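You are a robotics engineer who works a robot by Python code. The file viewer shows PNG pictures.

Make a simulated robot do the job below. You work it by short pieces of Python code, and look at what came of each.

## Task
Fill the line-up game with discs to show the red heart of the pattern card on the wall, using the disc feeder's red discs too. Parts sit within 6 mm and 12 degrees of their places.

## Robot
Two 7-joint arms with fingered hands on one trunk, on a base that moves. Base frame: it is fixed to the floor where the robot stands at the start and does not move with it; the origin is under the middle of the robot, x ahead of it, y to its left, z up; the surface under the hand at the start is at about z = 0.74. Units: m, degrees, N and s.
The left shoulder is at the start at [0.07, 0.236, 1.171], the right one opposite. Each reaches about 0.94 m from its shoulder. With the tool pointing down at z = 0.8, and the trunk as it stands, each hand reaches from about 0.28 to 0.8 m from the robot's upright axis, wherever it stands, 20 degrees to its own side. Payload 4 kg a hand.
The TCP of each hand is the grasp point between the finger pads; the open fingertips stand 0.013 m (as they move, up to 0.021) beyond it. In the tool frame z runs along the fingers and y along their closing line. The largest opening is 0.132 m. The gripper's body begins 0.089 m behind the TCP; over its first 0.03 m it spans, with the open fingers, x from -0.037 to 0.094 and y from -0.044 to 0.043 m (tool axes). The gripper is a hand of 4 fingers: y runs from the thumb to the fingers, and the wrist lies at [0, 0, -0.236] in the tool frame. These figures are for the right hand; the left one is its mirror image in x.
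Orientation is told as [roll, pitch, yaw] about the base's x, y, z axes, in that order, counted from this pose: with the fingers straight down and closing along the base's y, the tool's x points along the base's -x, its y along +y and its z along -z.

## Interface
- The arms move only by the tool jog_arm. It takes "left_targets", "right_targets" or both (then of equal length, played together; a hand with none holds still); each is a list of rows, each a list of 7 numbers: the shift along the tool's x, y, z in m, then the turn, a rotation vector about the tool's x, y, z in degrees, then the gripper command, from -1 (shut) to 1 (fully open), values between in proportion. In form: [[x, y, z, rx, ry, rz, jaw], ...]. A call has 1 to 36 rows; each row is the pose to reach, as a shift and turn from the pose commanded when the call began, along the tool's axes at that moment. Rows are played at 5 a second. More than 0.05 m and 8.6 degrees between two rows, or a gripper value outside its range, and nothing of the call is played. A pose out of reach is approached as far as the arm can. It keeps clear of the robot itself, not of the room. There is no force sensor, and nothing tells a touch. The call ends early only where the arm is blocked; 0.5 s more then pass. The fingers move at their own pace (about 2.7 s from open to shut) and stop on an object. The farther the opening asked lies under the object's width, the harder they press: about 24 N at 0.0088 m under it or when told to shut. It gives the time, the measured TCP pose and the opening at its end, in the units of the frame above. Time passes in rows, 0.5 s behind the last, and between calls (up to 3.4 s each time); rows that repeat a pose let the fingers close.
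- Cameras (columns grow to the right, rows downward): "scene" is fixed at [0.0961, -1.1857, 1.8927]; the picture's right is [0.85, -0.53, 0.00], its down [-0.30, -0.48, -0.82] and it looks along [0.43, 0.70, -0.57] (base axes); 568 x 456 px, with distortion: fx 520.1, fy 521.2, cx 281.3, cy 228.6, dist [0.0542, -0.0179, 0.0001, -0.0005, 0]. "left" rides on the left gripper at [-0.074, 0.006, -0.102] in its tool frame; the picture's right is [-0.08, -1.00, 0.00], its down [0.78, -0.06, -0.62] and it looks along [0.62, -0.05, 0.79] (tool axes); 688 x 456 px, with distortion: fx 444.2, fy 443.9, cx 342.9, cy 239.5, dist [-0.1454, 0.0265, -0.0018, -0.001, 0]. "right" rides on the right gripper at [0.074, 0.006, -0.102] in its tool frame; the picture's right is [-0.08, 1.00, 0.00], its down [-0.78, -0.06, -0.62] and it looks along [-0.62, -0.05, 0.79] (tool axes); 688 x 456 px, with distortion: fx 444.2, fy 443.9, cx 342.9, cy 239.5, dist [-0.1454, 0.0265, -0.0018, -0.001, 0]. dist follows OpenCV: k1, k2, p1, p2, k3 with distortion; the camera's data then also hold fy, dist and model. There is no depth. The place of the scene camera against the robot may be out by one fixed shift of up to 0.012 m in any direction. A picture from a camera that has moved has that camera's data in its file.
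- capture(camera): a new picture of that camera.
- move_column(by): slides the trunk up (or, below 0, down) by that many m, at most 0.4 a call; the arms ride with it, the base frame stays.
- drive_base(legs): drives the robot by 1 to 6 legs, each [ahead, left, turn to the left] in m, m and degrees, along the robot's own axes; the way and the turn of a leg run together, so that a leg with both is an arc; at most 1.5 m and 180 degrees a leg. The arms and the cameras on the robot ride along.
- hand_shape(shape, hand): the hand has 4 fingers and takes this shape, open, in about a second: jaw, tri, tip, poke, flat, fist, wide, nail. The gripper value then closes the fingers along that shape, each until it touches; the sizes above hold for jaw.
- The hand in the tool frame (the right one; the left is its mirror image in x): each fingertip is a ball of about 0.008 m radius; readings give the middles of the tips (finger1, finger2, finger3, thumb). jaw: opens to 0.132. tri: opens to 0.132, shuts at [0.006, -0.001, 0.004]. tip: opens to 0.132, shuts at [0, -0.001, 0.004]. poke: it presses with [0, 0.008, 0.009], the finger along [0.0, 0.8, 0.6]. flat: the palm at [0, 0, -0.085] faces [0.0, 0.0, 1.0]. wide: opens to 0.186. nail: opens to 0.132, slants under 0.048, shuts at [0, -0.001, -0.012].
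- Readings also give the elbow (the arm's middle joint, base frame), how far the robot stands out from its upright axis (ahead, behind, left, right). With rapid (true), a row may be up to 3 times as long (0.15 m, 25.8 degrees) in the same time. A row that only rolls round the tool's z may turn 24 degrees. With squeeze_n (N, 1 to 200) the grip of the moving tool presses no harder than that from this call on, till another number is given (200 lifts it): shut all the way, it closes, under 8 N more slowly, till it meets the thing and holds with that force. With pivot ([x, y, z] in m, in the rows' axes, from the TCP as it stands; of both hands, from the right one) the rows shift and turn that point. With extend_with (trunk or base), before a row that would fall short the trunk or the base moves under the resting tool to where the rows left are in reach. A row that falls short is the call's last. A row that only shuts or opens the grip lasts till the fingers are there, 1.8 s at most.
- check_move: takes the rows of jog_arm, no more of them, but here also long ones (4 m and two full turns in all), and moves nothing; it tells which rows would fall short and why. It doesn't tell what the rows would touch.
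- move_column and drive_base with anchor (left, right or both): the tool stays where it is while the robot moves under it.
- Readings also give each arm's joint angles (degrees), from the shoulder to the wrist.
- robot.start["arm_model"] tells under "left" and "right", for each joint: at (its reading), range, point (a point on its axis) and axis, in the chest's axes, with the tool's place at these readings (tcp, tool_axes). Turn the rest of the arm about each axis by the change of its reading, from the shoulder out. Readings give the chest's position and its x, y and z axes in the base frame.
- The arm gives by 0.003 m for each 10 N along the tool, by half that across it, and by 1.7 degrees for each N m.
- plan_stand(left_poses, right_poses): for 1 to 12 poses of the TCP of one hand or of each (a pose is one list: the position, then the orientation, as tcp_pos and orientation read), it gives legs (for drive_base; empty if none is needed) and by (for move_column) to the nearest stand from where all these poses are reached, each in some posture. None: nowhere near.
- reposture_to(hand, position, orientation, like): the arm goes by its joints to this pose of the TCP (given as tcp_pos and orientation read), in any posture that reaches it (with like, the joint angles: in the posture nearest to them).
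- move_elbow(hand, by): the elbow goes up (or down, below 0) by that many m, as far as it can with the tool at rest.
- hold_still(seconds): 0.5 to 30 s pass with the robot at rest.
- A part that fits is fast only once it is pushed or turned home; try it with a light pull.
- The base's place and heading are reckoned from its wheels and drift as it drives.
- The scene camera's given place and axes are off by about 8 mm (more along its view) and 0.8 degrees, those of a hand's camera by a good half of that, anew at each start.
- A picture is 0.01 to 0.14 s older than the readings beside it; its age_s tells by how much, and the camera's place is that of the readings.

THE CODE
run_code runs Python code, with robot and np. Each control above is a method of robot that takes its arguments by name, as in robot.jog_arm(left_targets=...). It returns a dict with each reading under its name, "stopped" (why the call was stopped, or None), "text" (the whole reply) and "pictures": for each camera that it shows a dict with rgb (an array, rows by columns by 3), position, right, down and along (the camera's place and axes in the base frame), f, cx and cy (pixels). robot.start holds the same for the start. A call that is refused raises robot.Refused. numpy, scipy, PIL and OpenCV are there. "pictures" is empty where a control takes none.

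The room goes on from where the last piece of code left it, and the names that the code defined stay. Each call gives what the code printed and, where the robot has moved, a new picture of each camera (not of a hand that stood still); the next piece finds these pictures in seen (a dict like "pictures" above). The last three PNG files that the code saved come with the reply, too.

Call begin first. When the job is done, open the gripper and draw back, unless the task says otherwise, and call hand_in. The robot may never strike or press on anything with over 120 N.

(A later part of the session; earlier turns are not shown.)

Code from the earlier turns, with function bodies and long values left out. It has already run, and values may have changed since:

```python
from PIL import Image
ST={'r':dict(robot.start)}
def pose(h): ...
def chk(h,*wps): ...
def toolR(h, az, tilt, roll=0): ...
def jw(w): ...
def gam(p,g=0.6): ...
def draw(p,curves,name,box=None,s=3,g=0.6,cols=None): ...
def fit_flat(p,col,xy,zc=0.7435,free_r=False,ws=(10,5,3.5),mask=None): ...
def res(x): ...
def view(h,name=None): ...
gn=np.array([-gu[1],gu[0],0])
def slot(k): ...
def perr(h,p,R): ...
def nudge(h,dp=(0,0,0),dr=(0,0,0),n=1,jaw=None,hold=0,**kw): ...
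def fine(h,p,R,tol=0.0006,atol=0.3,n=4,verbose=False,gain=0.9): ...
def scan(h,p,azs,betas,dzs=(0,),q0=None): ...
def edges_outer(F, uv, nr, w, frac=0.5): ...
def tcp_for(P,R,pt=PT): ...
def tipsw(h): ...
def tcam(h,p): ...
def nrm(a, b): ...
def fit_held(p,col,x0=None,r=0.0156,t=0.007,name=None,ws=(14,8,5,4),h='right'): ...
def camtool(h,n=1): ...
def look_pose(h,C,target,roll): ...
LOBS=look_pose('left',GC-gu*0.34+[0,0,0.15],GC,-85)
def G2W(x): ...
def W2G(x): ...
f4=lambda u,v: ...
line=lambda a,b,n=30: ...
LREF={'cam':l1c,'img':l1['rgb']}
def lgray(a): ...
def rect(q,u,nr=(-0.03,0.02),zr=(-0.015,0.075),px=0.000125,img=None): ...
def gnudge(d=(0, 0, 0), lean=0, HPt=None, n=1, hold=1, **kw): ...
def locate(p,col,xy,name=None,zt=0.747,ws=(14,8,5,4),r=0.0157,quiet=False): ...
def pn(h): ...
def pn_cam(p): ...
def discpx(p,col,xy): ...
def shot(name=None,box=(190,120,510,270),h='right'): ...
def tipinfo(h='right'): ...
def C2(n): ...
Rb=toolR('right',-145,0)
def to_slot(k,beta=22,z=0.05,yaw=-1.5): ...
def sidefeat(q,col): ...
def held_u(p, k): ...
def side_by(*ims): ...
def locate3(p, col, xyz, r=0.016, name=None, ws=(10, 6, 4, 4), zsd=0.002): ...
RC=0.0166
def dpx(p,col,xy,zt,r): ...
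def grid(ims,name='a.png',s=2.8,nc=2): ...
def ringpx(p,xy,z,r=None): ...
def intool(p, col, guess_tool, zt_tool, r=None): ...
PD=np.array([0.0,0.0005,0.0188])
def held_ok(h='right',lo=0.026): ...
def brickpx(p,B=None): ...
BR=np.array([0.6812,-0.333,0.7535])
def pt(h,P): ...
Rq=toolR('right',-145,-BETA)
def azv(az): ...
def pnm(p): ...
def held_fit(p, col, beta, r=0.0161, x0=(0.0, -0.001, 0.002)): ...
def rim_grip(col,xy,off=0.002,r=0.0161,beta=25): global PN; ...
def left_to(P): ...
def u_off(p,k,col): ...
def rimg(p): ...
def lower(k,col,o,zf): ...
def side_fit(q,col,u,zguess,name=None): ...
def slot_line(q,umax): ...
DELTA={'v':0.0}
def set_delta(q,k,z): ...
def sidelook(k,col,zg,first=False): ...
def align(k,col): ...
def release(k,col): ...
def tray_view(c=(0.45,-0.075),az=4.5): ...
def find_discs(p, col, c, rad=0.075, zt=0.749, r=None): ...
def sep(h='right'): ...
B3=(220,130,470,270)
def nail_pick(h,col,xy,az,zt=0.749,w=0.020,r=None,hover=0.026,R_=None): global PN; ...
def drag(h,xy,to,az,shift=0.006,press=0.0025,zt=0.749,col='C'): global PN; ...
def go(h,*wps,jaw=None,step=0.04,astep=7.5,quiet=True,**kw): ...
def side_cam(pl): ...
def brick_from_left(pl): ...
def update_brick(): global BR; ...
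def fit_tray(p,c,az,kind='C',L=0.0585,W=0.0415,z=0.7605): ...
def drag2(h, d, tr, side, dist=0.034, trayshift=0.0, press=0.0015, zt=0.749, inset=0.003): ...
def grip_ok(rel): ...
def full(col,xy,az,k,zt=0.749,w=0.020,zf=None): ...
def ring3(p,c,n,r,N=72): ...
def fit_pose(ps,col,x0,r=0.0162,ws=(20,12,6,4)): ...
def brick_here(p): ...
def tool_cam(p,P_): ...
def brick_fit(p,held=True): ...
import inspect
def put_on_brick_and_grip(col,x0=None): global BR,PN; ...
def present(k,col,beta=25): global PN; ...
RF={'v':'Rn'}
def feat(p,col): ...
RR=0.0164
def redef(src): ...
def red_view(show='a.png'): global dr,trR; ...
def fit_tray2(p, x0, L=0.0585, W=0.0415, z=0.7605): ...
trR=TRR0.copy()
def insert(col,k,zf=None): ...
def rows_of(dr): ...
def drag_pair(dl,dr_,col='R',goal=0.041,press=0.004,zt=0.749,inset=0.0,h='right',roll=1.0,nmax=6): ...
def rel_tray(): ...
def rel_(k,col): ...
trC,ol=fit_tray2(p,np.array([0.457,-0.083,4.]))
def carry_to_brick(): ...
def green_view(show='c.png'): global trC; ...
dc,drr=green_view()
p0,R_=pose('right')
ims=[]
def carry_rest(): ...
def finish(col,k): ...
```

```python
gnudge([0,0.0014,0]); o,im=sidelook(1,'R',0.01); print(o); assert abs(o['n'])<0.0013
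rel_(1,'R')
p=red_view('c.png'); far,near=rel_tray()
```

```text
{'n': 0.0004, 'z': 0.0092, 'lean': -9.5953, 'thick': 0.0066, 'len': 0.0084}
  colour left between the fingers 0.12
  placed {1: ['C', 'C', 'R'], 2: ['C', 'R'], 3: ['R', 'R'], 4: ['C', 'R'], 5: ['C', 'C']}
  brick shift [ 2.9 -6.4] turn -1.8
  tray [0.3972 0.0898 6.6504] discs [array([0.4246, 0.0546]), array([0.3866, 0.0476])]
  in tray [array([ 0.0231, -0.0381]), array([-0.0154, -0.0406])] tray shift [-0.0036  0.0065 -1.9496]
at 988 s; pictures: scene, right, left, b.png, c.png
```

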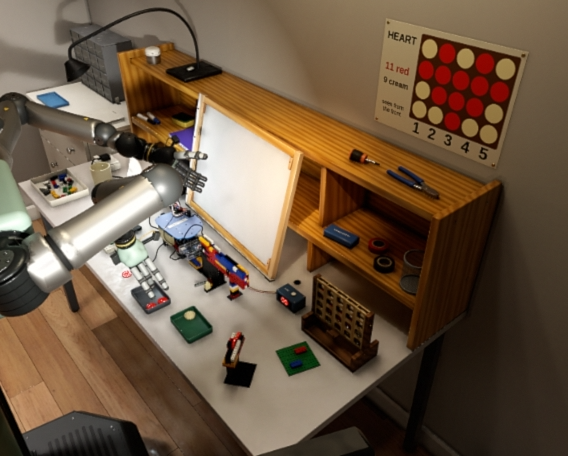

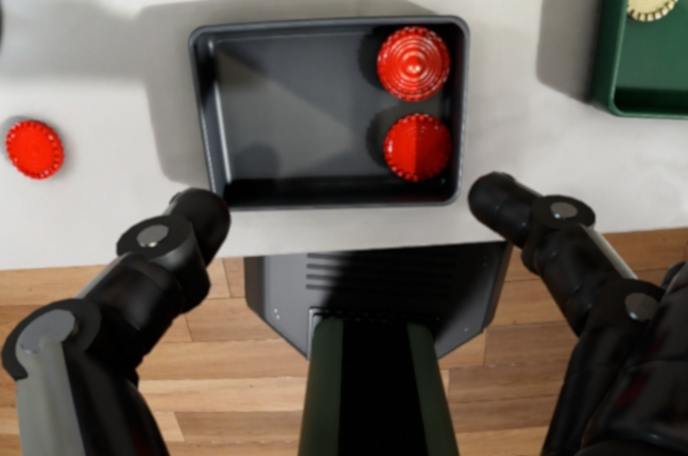

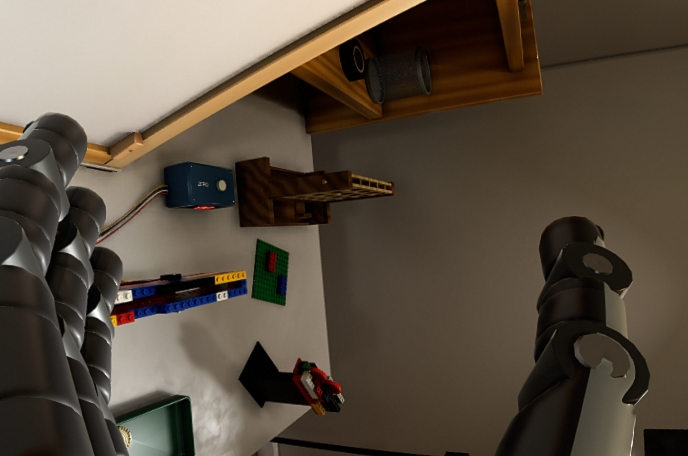

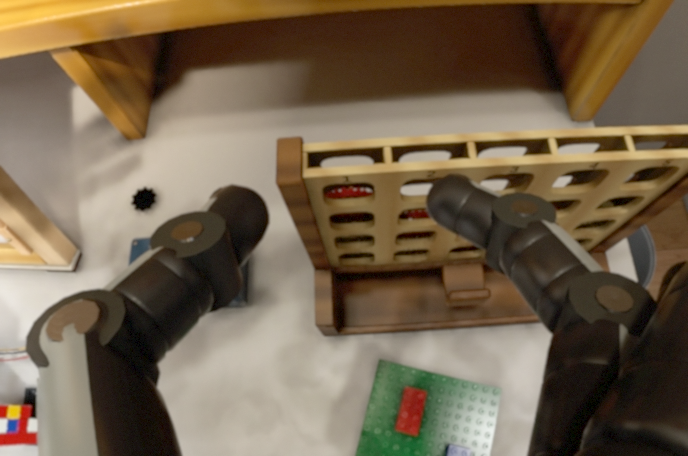

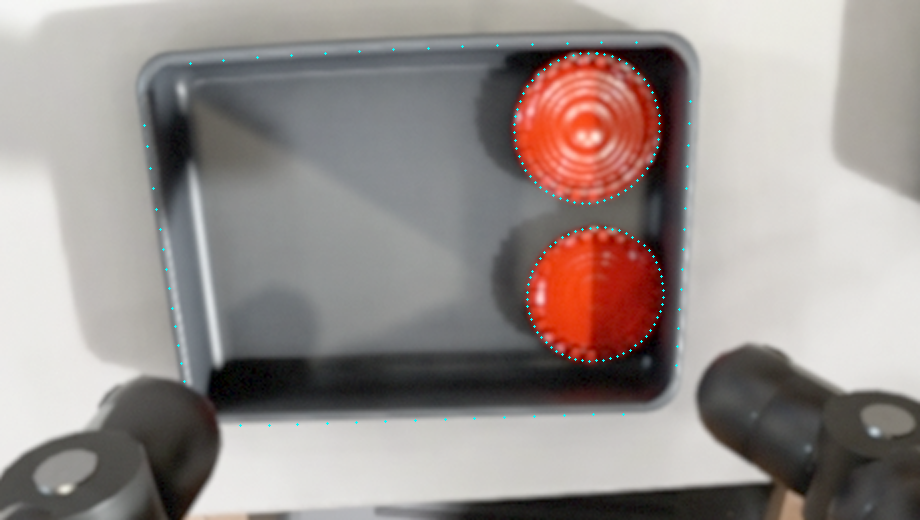

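```python
ims=drag2('right',far[0],trR,'finger',dist=0.030); grid(ims,s=1.2)
p=red_view('c.png'); far,near=rel_tray()
```

```text
pressed [[0.4242 0.0555 0.759 ]
 [0.4112 0.1615 0.759 ]] 0.10669999999999999
  dragged [[0.4209 0.0828 0.7586]
 [0.4116 0.1585 0.7595]] None
  tray [0.3995 0.0728 6.3479] discs [array([0.4228, 0.0702]), array([0.3884, 0.0314])]
  in tray [array([ 0.0229, -0.0051]), array([-0.0156, -0.0399])] tray shift [-0.0013 -0.0105 -2.2521]
at 999 s; pictures: scene, a.png, c.png
```

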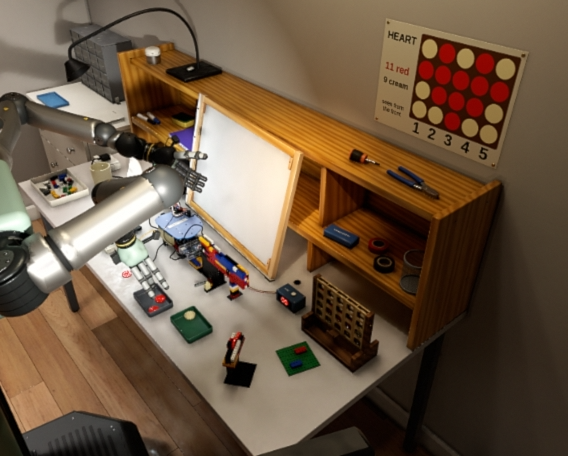

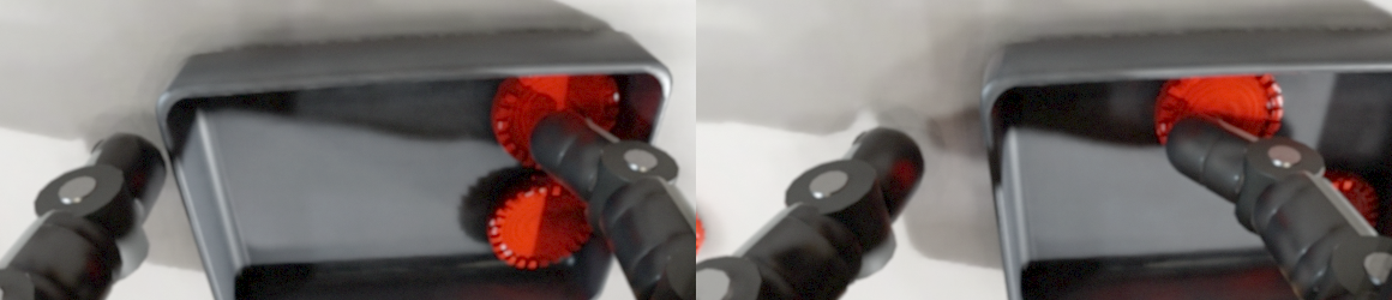

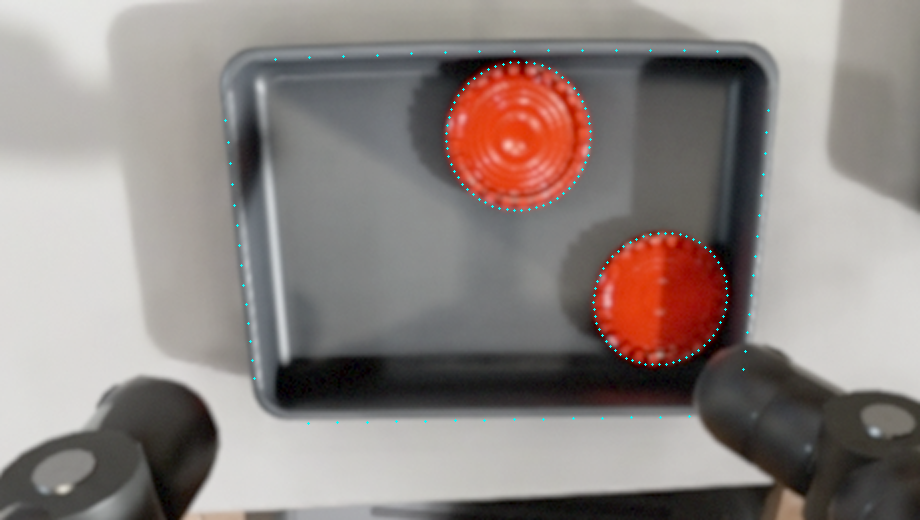

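```python
ims=drag2('right',near[0],trR,'finger',dist=0.032,trayshift=-0.006); grid(ims,s=1.2)
p=red_view('c.png'); far,near=rel_tray()
```

```text
pressed [[0.3852 0.0329 0.7603]
 [0.3737 0.1404 0.7604]] 0.1081
  dragged [[0.3832 0.0695 0.7596]
 [0.3748 0.1439 0.7602]] None
  tray [0.4016 0.0685 6.7417] discs [array([0.3868, 0.0598]), array([0.425 , 0.0666])]
  in tray [array([ 0.023 , -0.0046]), array([-0.0158, -0.0069])] tray shift [ 0.0008 -0.0148 -1.8583]
at 1009 s; pictures: scene, a.png, c.png
```

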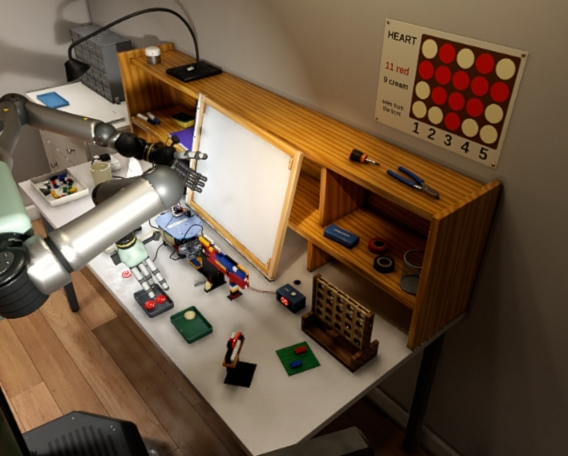

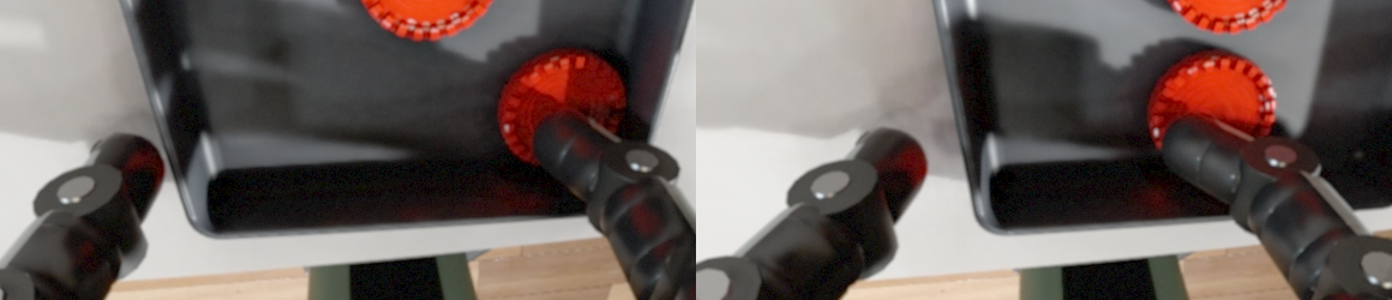

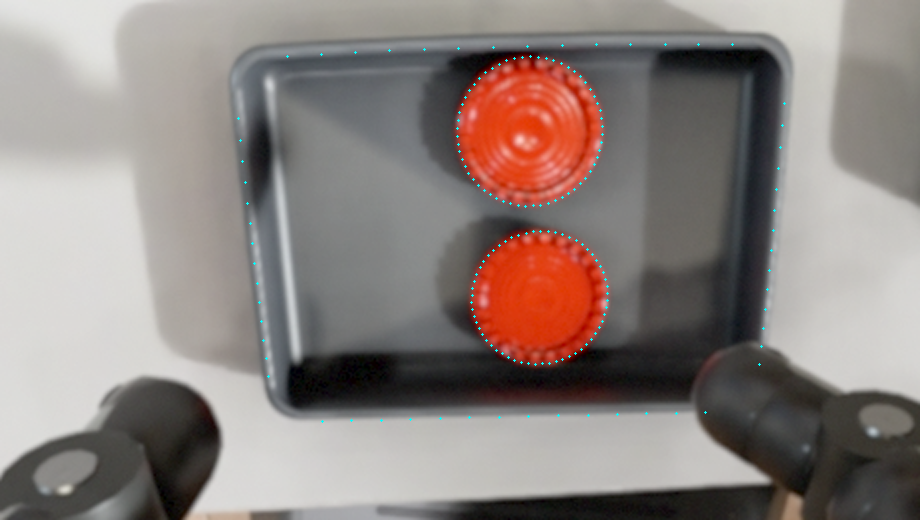

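```python
def hold_test(h='right'):
    s0=sep(h); nudge(h,[0,0,0.004],[0,0,-8],n=2,hold=1); nudge(h,[0,0,-0.002],[0,0,8],n=2,hold=8); s1=sep(h); print('  hold test',round(s0,4),round(s1,4)); return held_ok(h)
def carry_to_brick():
    p0,R_=pose('right'); az0=np.degrees(np.arctan2(R_[1,0],R_[0,0]))
    if az0>100: az0-=360
    w0=[([p0[0],p0[1],0.792],R_,0.01)]
    if p0[1]>-0.03: w0+=[([0.45,0.0,0.792],toolR('right',az0-5,0),0.014)]; az0-=5
    w0+=[([0.468,-0.083,0.792],toolR('right',az0-10,0),0.014)]
    w1=[([0.468,-0.083,0.788],toolR('right',(az0-122)/2,0)),([0.468,-0.083,0.788],toolR('right',-122,0))]
    t=chk('right',*w0,*w1); assert t.startswith('every'),t
    go('right',*w0,step=0.014,astep=5,quiet=True); print('  sep',round(sep('right'),4),end=''); assert held_ok(),'lost'
    go('right',*w1,step=0.014,astep=5,quiet=True); print(' ',round(sep('right'),4),end=''); assert held_ok(),'lost'
    carry_rest()
def full(col,xy,az,k,zt=0.749,w=0.020):
    RF['v']='R'
    ok,ims=nail_pick('right',col,xy,az,zt=zt,w=w)
    if not ok or not hold_test(): grid(ims,s=1.0); print('pick failed'); return
    carry_to_brick(); finish(col,k)
full('R',far[0],7,5)
```

```text
landed [0.4239 0.0688 0.7478] [0.4262 0.0668 0.7485] disc in tool [-0.0006 -0.0014] True sep 0.0373
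  sep closed 0.0318 lifted 0.0319
  hold test 0.0319 0.0319
  sep 0.0319  0.0319   w 0.0132 sep 0.0319 f [-0.0002  0.0181  0.0066] t [ 0.0006 -0.0138  0.0042] spare 0.0913 pn [ 0.6864 -0.3412  0.7809]
  brick [ 0.6823 -0.3387] 0.23 24 err [-0.0013  0.0017 -0.013 ]
  brick [ 0.6823 -0.3387] 0.15 8 err [-0.0009 -0.0002  0.0017]
  on brick, off by [ 0.6 -2.8]
  disc [ 0.6821 -0.3418  0.7615] 0.7 err [-0.0013 -0.0001 -0.0144] px [344.2652 177.3038] 104.9
  disc [ 0.6851 -0.341   0.7608] 0.81 err [ 0.0021  0.0016 -0.0002] px [344.7569 224.0481] 107.7
  disc [ 0.6849 -0.3389  0.7608] 0.84 err [0.0016 0.0009 0.0001] px [343.7174 223.6692] 108.4
  disc [ 0.6842 -0.3404  0.7604] 0.87 err [-0.0006 -0.0002  0.0003] px [344.3103 220.0744] 110.3
   w 0.0264 sep 0.0462 f [-0.0008  0.022   0.006 ] t [ 0.0001 -0.0242  0.0041] spare 0.0905 pn [ 0.6831 -0.3381  0.7685]
  in hand [-0.0017 -0.0011 -0.0002] 0.88
  slot line 0.01 mm from 58 shift [-0.2152 -1.0009]
  side {'n': -0.0014, 'z': 0.0473, 'lean': -22.5197, 'thick': 0.0063, 'len': 0.0064} hand [ 0.0756 -0.0002  0.0493]
  side {'n': -0.0012, 'z': 0.0228, 'lean': -4.4469, 'thick': 0.0068, 'len': 0.0065} u 0.0001
  side {'n': -0.0006, 'z': 0.0239, 'lean': -0.2059, 'thick': 0.007, 'len': 0.0068} u -0.0019
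  side {'n': -0.0002, 'z': 0.0232, 'lean': -0.9897, 'thick': 0.0069, 'len': 0.007} u -0.0015
  side {'n': 0.0007, 'z': 0.0186, 'lean': -0.5593, 'thick': 0.0071, 'len': 0.007}
  side {'n': 0.0007, 'z': 0.0101, 'lean': -2.3424, 'thick': 0.007, 'len': 0.0075} tips z [0.0086 0.0104]
   w 0.0266 sep 0.0462 f [-0.0008  0.022   0.006 ] t [ 0.0001 -0.0242  0.0041] spare 0.0926 pn [ 0.8103 -0.4363  0.9352]
at 1066 s; pictures: scene, right, left, a.png
```

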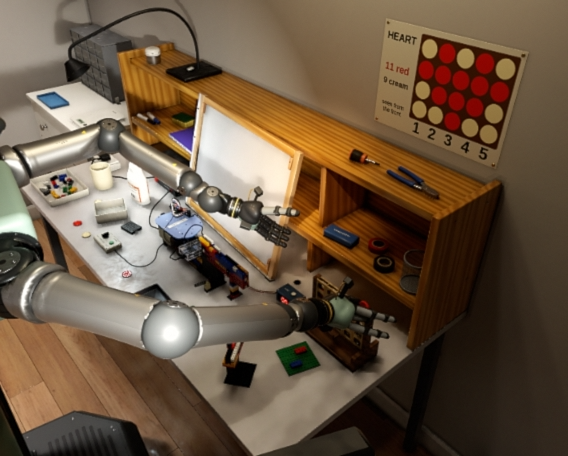

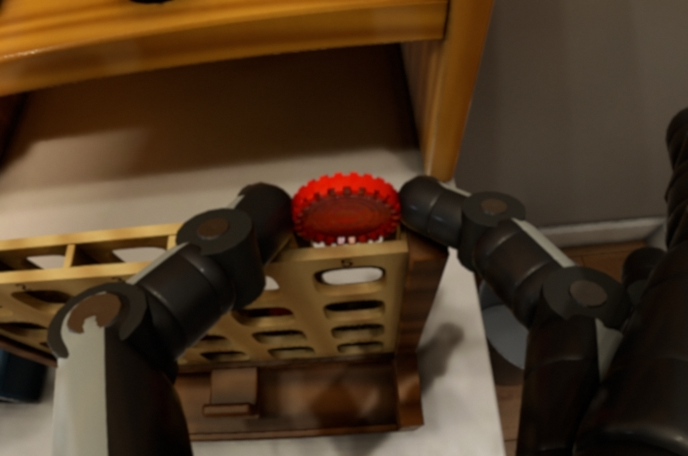

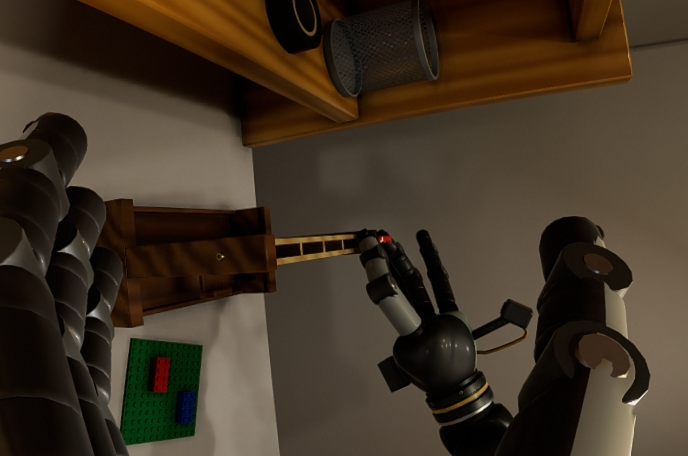

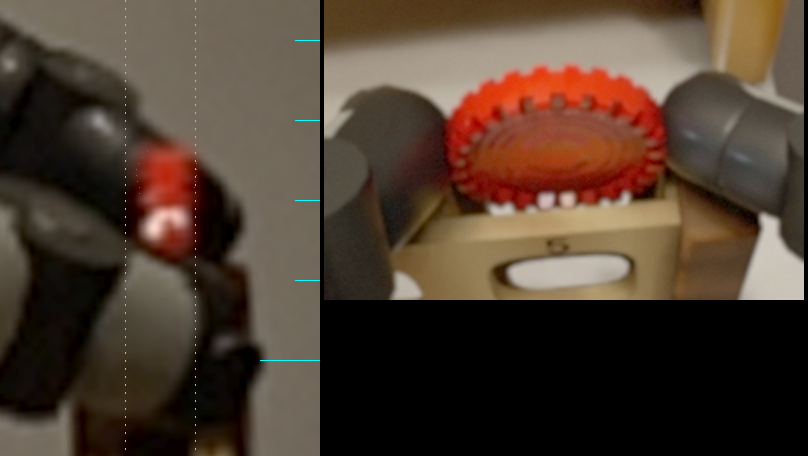

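```python
rel_(5,'R')
p=red_view('c.png'); far,near=rel_tray()
u=azv(trR[2]+90)[:2]; assert abs((near[0]-trR[:2])@u)<0.02
full('R',near[0],7,2)
```

```text
colour left between the fingers 0.14
  placed {1: ['C', 'C', 'R'], 2: ['C', 'R'], 3: ['R', 'R'], 4: ['C', 'R'], 5: ['C', 'C', 'R']}
  brick shift [ 4.1 -3.4] turn -2.1
  tray [0.4018 0.0692 6.4698] discs [array([0.3844, 0.0615])]
  in tray [array([-0.0181, -0.0057])] tray shift [ 0.001  -0.0141 -2.1302]
  landed [0.3848 0.061  0.7465] [0.3862 0.0613 0.748 ] disc in tool [ 0.0004 -0.0009] True sep 0.0372
  sep closed 0.0316 lifted 0.0316
  hold test 0.0316 0.0316
  sep 0.0316  0.0316   w 0.02 sep 0.0316 f [0.     0.0145 0.004 ] t [ 0.0001 -0.0171  0.0018] spare 0.0904 pn [ 0.6853 -0.3373  0.7814]
  brick [ 0.6829 -0.3406] 0.4 31 err [-0.0042 -0.0026 -0.0118]
numpy/_core/fromnumeric.py:3860: RuntimeWarning: Mean of empty slice.
  return _methods._mean(a, axis=axis, dtype=dtype,
numpy/_core/_methods.py:144: RuntimeWarning: invalid value encountered in scalar divide
  ret = ret.dtype.type(ret / rcount)
  brick [ 0.6829 -0.3406] nan 0 err [ 0.0013 -0.0006  0.0002]
  on brick, off by [-0.9 -1.6]
  disc [ 0.6815 -0.3433  0.7604] 0.66 err [-0.0014 -0.0003 -0.0127] px [344.1753 181.32  ] 105.7
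  disc [ 0.6838 -0.3428  0.7612] 0.8 err [ 0.0018  0.0006 -0.    ] px [342.3674 223.208 ] 108.4
  disc [ 0.6834 -0.3435  0.7602] 0.96 err [ 0.0002 -0.0003  0.0002] px [342.5217 221.0342] 109.8
   w 0.0273 sep 0.0463 f [-0.0003  0.0222  0.0058] t [ 0.0008 -0.0241  0.0043] spare 0.0934 pn [ 0.6807 -0.3423  0.7681]
  in hand [-0.0045 -0.0009 -0.0007] 0.89
  slot line 0.43 mm from 34 shift [-0.4401 -0.9552]
  side {'n': 0.0005, 'z': 0.0474, 'lean': -0.1204, 'thick': 0.0066, 'len': 0.007} hand [-0.037   0.0014  0.049 ]
  side {'n': -0.0002, 'z': 0.0226, 'lean': -16.2877, 'thick': 0.0069, 'len': 0.0071} u 0.0003
  side {'n': -0.0003, 'z': 0.0183, 'lean': -15.7706, 'thick': 0.0067, 'len': 0.0074}
  side {'n': -0.0003, 'z': 0.0083, 'lean': -15.8861, 'thick': 0.0066, 'len': 0.0079} tips z [0.0088 0.0096]
   w 0.027 sep 0.046 f [0.0008 0.0219 0.0057] t [ 0.0008 -0.0241  0.0043] spare 0.0934 pn [ 0.7926 -0.3265  0.9338]
at 1136 s; pictures: scene, right, b.png, c.png, a.png
```

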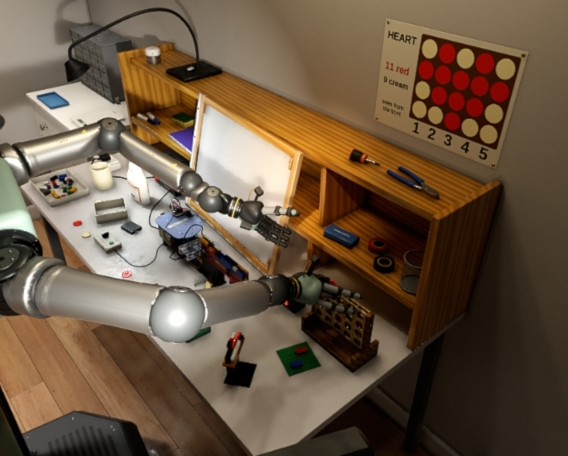

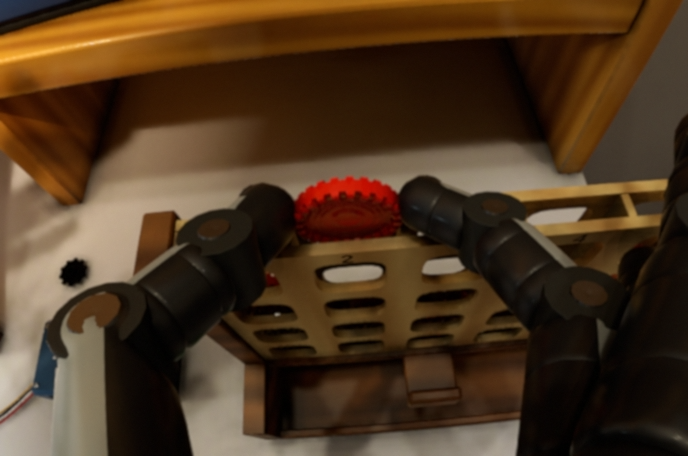

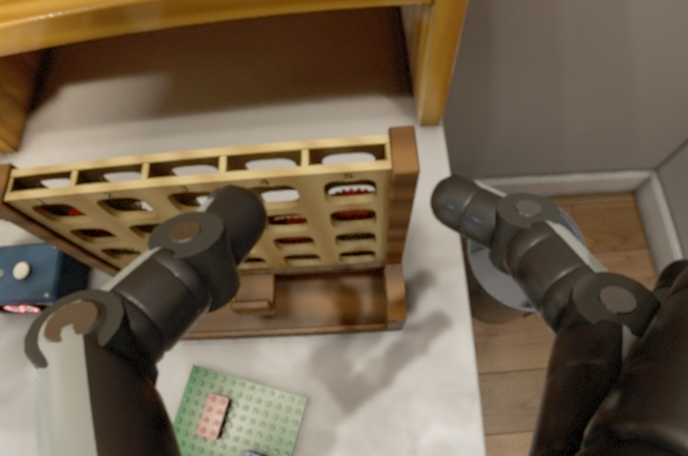

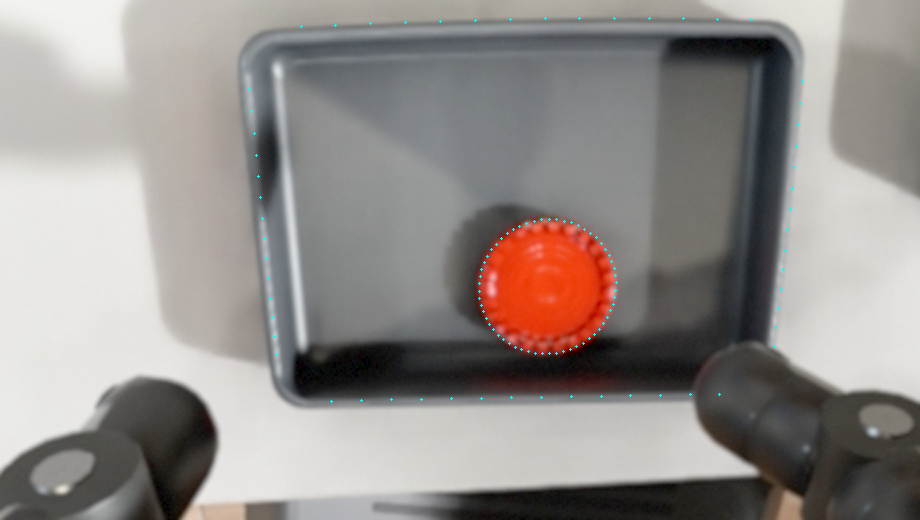

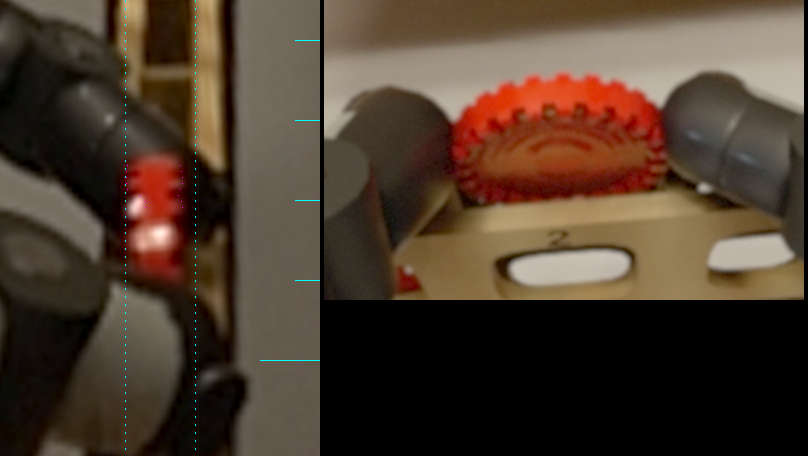

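```python
rel_(2,'R')
dc,drr=green_view()
ims=drag2('right',dc[0],trC,'thumb',dist=0.032,trayshift=-0.004); grid(ims,s=1.2)
dc,drr=green_view()
```

```text
colour left between the fingers 0.12
  placed {1: ['C', 'C', 'R'], 2: ['C', 'R', 'R'], 3: ['R', 'R'], 4: ['C', 'R'], 5: ['C', 'C', 'R']}
  brick shift [ 1.8 -6.5] turn -6.6
  tray [ 0.4573 -0.0829  4.0311] shift [ 0.0037 -0.0082] cream [array([ 0.4711, -0.0424])] red [] [array([0.0166, 0.0394])]
  pressed [[ 0.478  -0.1534  0.7563]
 [ 0.4712 -0.046   0.7587]] 0.10769999999999999
  dragged [[ 0.4772 -0.1563  0.7571]
 [ 0.4734 -0.0831  0.7589]] None
  tray [ 0.4556 -0.0723  5.6912] shift [0.002  0.0024] cream [array([ 0.4733, -0.0583])] red [] [array([0.019 , 0.0121])]
at 1156 s; pictures: scene, right, left, b.png, a.png, c.png
```

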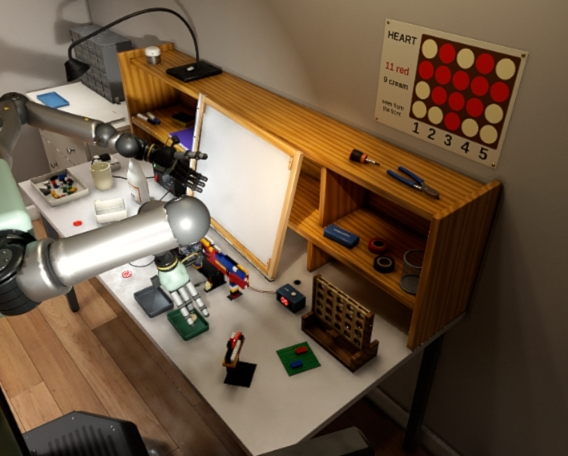

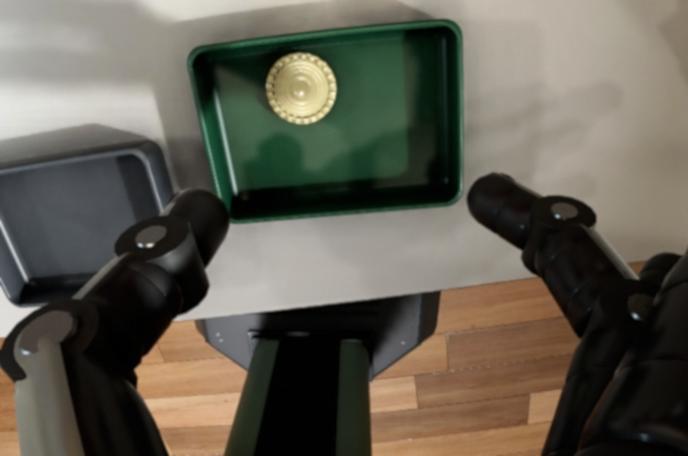

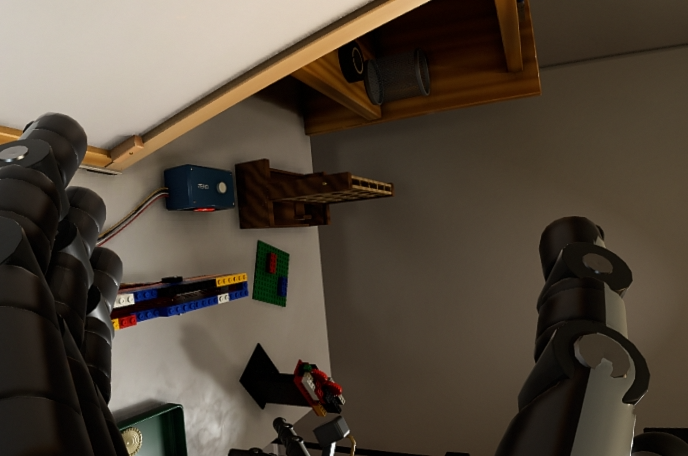

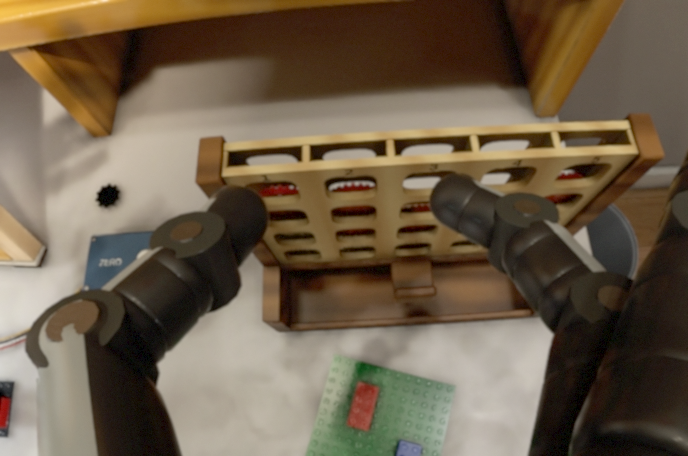

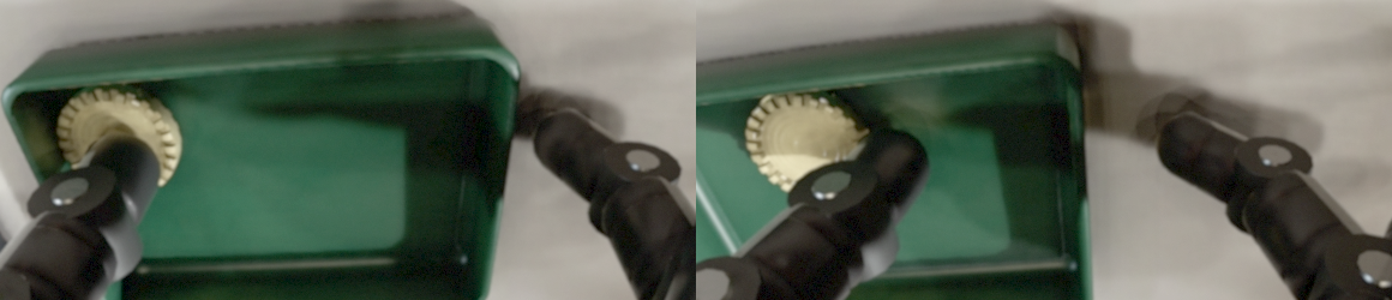

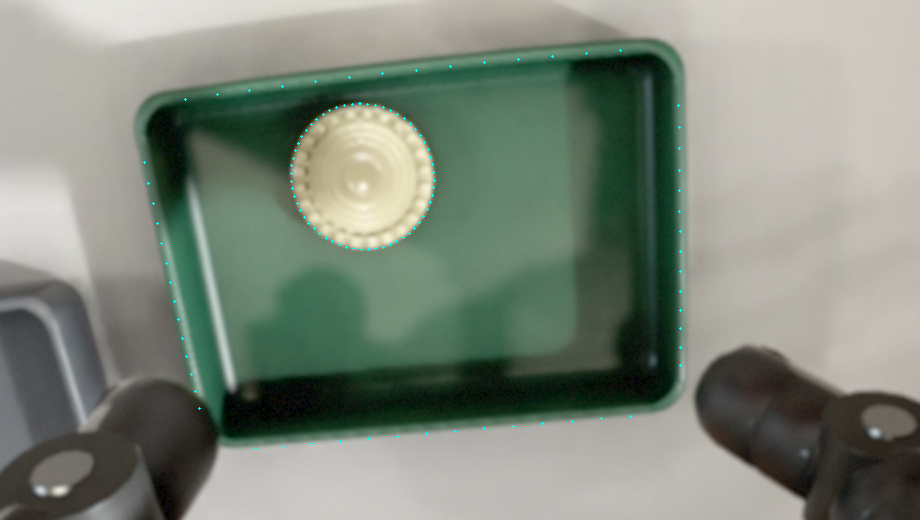

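```python
full('C',dc[0],5.7,1)
```

```text
landed [ 0.4727 -0.0575  0.748 ] [ 0.474  -0.0573  0.749 ] disc in tool [-0.0013 -0.001 ] True sep 0.0379
  sep closed 0.0316 lifted 0.0316
  hold test 0.0316 0.0316
  sep 0.0316  0.0316   w 0.0134 sep 0.0316 f [0.0006 0.0159 0.0052] t [ 0.0001 -0.0157  0.0037] spare 0.0912 pn [ 0.6849 -0.3417  0.7802]
  brick [ 0.6838 -0.3412] 0.2 24 err [-0.      0.0003 -0.0115]
  brick [ 0.6838 -0.3412] 0.12 6 err [-0.0005  0.0009  0.001 ]
  on brick, off by [ 0.1 -0.5]
  disc [ 0.6841 -0.3408  0.7611] 0.84 err [-0.     -0.0003 -0.012 ] px [341.7241 185.6278] 106.5
  disc [ 0.6856 -0.3405  0.7599] 0.86 err [ 0.0011 -0.0001 -0.001 ] px [341.6524 218.8359] 110.1
   w 0.0262 sep 0.0457 f [-0.0001  0.0205  0.0063] t [-0.0002 -0.0252  0.0039] spare 0.0915 pn [ 0.6829 -0.3399  0.7679]
  in hand [-0.0057 -0.     -0.0019] 0.72
Traceback (most recent call last):
  File "code132", line 9, in finish
    insert(col,k)
    ~~~~~~^^^^^^^
  File "code119", line 6, in insert
    o,ims=present(k,col); g=W2G(pn_cam(view('right'))); dz=np.clip(g[2]-o['z'],-0.002,0.004)
          ~~~~~~~^^^^^^^
  File "code106", line 7, in present
    o,im0=sidelook(k,col,0.05,True); p=view('right'); g=W2G(pn_cam(p)); du=g[0]-0.037*(k-3); print('  side',o,'hand',g)
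          ~~~~~~~~^^^^^^^^^^^^^^^^^
  File "code86", line 10, in sidelook
    q=side_cam(view('left')); assert q['cc']>0.75,q['cc']
                                     ^^^^^^^^^^^^
AssertionError: 0.6210904090932036
at 1203 s; pictures: scene, right, left
```

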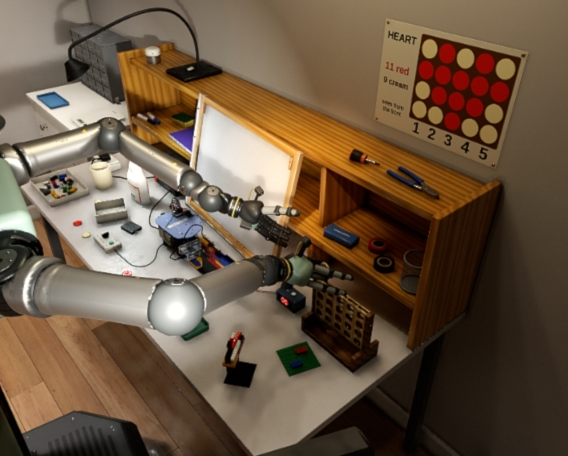

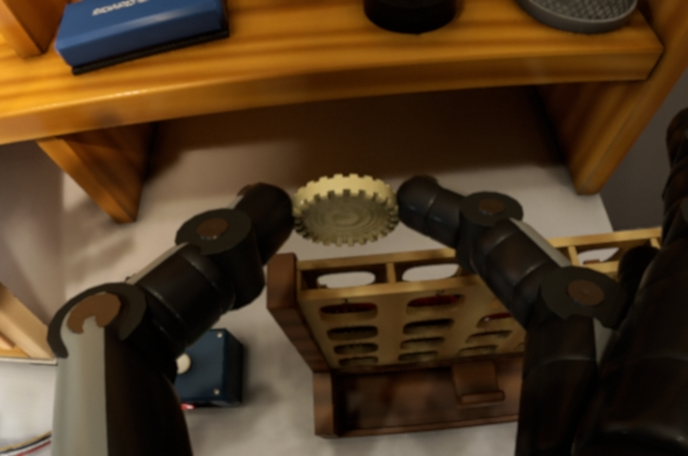

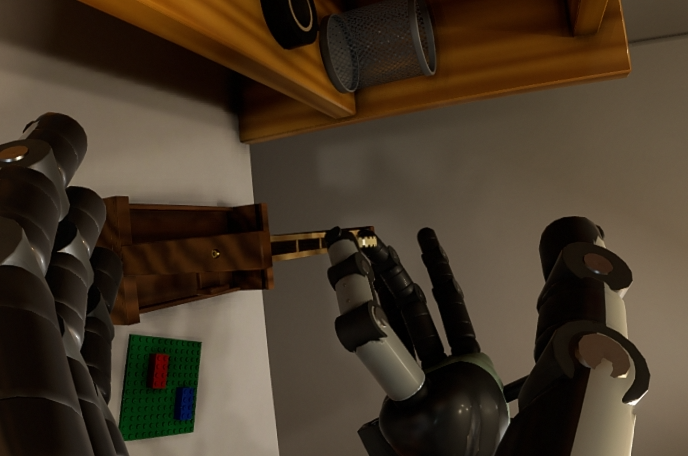

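```python
q=side_cam(view('left')); print(q['cc'],q['shift'],pose('left')[0]-LOBS[0])
fine('left',*LOBS,tol=0.001,n=3)
q=side_cam(view('left')); print(q['cc'],q['shift'],pose('left')[0]-LOBS[0])
set_delta(q,1,0.05); q2=dict(q); q2['position']=q['position']-gn*DELTA['v']; o,im=side_fit(q2,'C',-0.074,0.05); print(o,W2G(pn_cam(view('right'))))
Image.fromarray(side_by(im,gam({'rgb':LREF['img']})[180:340,90:400],gam(q)[180:340,90:400])).save('a.png')
```

```text
0.6228333681299982 [-0.4776 -3.6931] [-0.0008  0.0009  0.0015]
0.8841493419875769 [ 0.1042 -2.0926] [ 0.0026  0.0008 -0.0006]
  slot line 0.09 mm from 21 shift [ 0.1042 -2.0926]
{'n': 0.0048, 'z': 0.0582, 'lean': -40.8644, 'thick': 0.0098, 'len': 0.009} [-0.0725 -0.0007  0.051 ]
at 1205 s; pictures: scene, a.png
```

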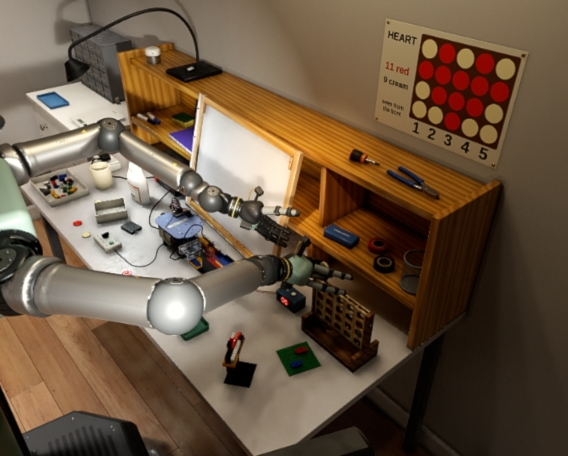

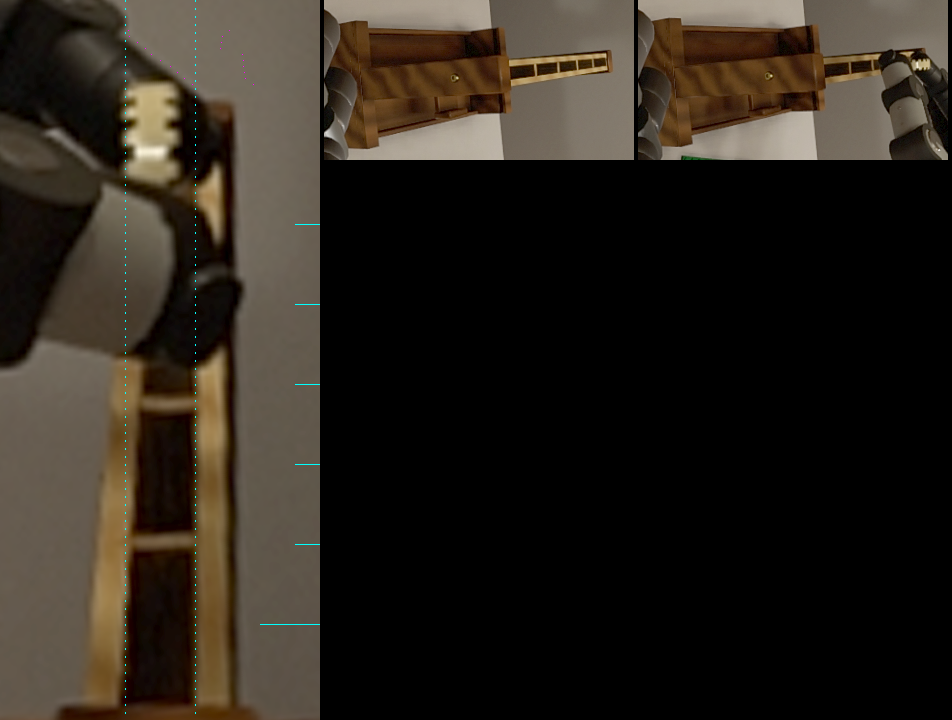

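```python
def sidelook(k,col,zg,first=False):
    q=side_cam(view('left'))
    for it in range(3):
        if q['cc']>0.75 or not first: break
        fine('left',*LOBS,tol=0.0008,n=2); q=side_cam(view('left'))
    assert q['cc']>0.72,q['cc']
    if first: set_delta(q,k,zg)
    q2=dict(q); q2['position']=q['position']-gn*DELTA['v']
    return side_fit(q2,col,0.037*(k-3),zg)
g=W2G(pn_cam(view('right'))); gnudge([-(g[0]+0.074),0.001,0.023-g[2]+0.001],n=4)
o,ims=align(1,'C'); o,ims2=lower(1,'C',o,0.010); Image.fromarray(side_by(*ims2)).save('a.png')
```

```text
side {'n': -0.0005, 'z': 0.0234, 'lean': -0.6423, 'thick': 0.0051, 'len': 0.0145} u -0.0004
  side {'n': -0.0001, 'z': 0.0231, 'lean': 0.0015, 'thick': 0.0053, 'len': 0.0146} u -0.0011
  side {'n': 0.0005, 'z': 0.0173, 'lean': -0.4576, 'thick': 0.0051, 'len': 0.0151}
  side {'n': -0.0069, 'z': 0.0161, 'lean': -11.1773, 'thick': 0.0048, 'len': 0.013} tips z [0.0094 0.0103]
   w 0.0253 sep 0.0427 f [0.     0.0188 0.0049] t [ 0.0003 -0.0239  0.004 ] spare 0.0923 pn [ 0.7869 -0.2911  0.9348]
at 1210 s; pictures: scene, right, a.png
```

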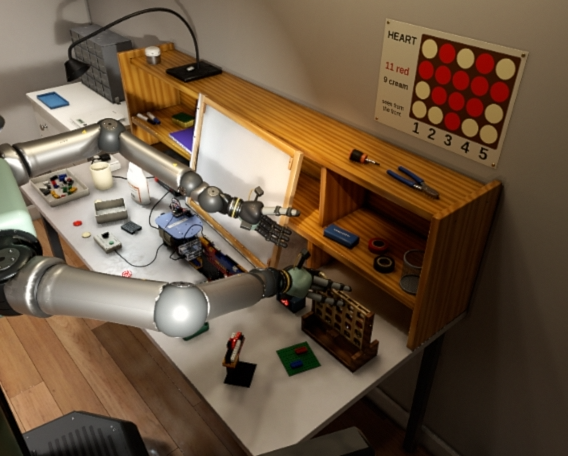

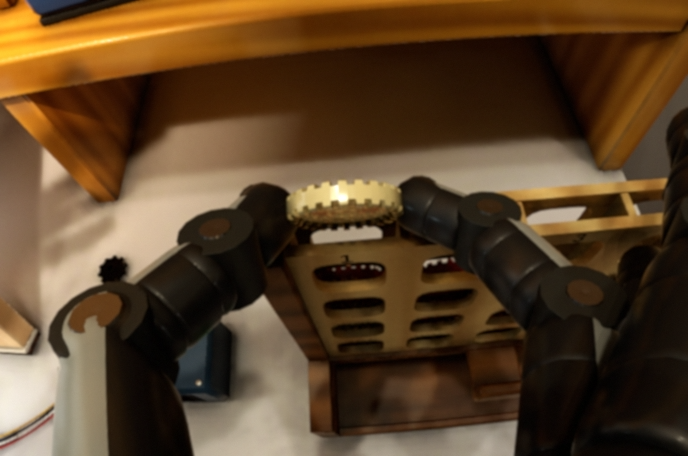

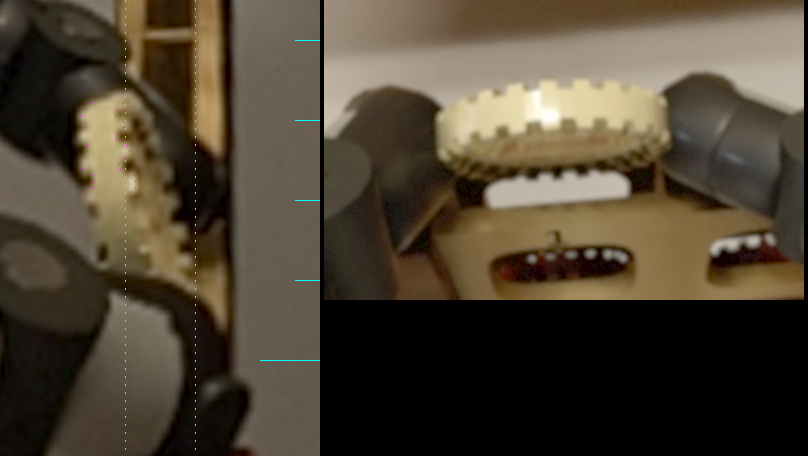

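```python
gnudge([0,0,0.003],n=3); tipinfo(); o,im0=sidelook(1,'C',0.02); p=view('right'); a0=rimg(p); print(o)
gnudge([0,-0.002,0.012],n=4); tipinfo(); o,im=sidelook(1,'C',0.03); p=view('right','tw'); print(o)
Image.fromarray(side_by(im0,a0,im,rimg(p))).save('a.png'); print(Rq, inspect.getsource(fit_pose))
```

```text
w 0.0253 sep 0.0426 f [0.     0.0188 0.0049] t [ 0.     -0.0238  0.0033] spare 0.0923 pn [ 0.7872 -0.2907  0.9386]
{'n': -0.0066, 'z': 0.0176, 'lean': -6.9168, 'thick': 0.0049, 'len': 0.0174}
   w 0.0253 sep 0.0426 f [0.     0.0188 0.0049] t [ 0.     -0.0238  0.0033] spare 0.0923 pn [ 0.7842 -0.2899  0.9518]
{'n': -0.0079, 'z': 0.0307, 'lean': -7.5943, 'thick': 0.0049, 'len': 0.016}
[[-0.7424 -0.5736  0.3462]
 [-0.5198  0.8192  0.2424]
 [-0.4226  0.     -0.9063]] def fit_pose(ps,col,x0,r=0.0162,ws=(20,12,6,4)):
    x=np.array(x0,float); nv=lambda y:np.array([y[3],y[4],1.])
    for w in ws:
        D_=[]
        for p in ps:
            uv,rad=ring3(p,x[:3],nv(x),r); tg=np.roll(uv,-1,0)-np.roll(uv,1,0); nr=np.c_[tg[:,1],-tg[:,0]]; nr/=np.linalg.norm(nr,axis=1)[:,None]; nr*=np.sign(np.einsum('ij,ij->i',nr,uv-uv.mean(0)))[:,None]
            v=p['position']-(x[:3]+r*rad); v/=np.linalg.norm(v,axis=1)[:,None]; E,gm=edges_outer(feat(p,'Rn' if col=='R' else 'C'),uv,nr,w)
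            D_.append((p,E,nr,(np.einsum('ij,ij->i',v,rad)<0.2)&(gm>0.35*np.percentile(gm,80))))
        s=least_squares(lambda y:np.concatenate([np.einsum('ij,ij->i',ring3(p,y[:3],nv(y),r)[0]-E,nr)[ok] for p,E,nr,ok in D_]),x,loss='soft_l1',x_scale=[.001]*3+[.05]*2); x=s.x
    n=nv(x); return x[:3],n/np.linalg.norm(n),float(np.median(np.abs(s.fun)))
at 1216 s; pictures: scene, right, a.png
```

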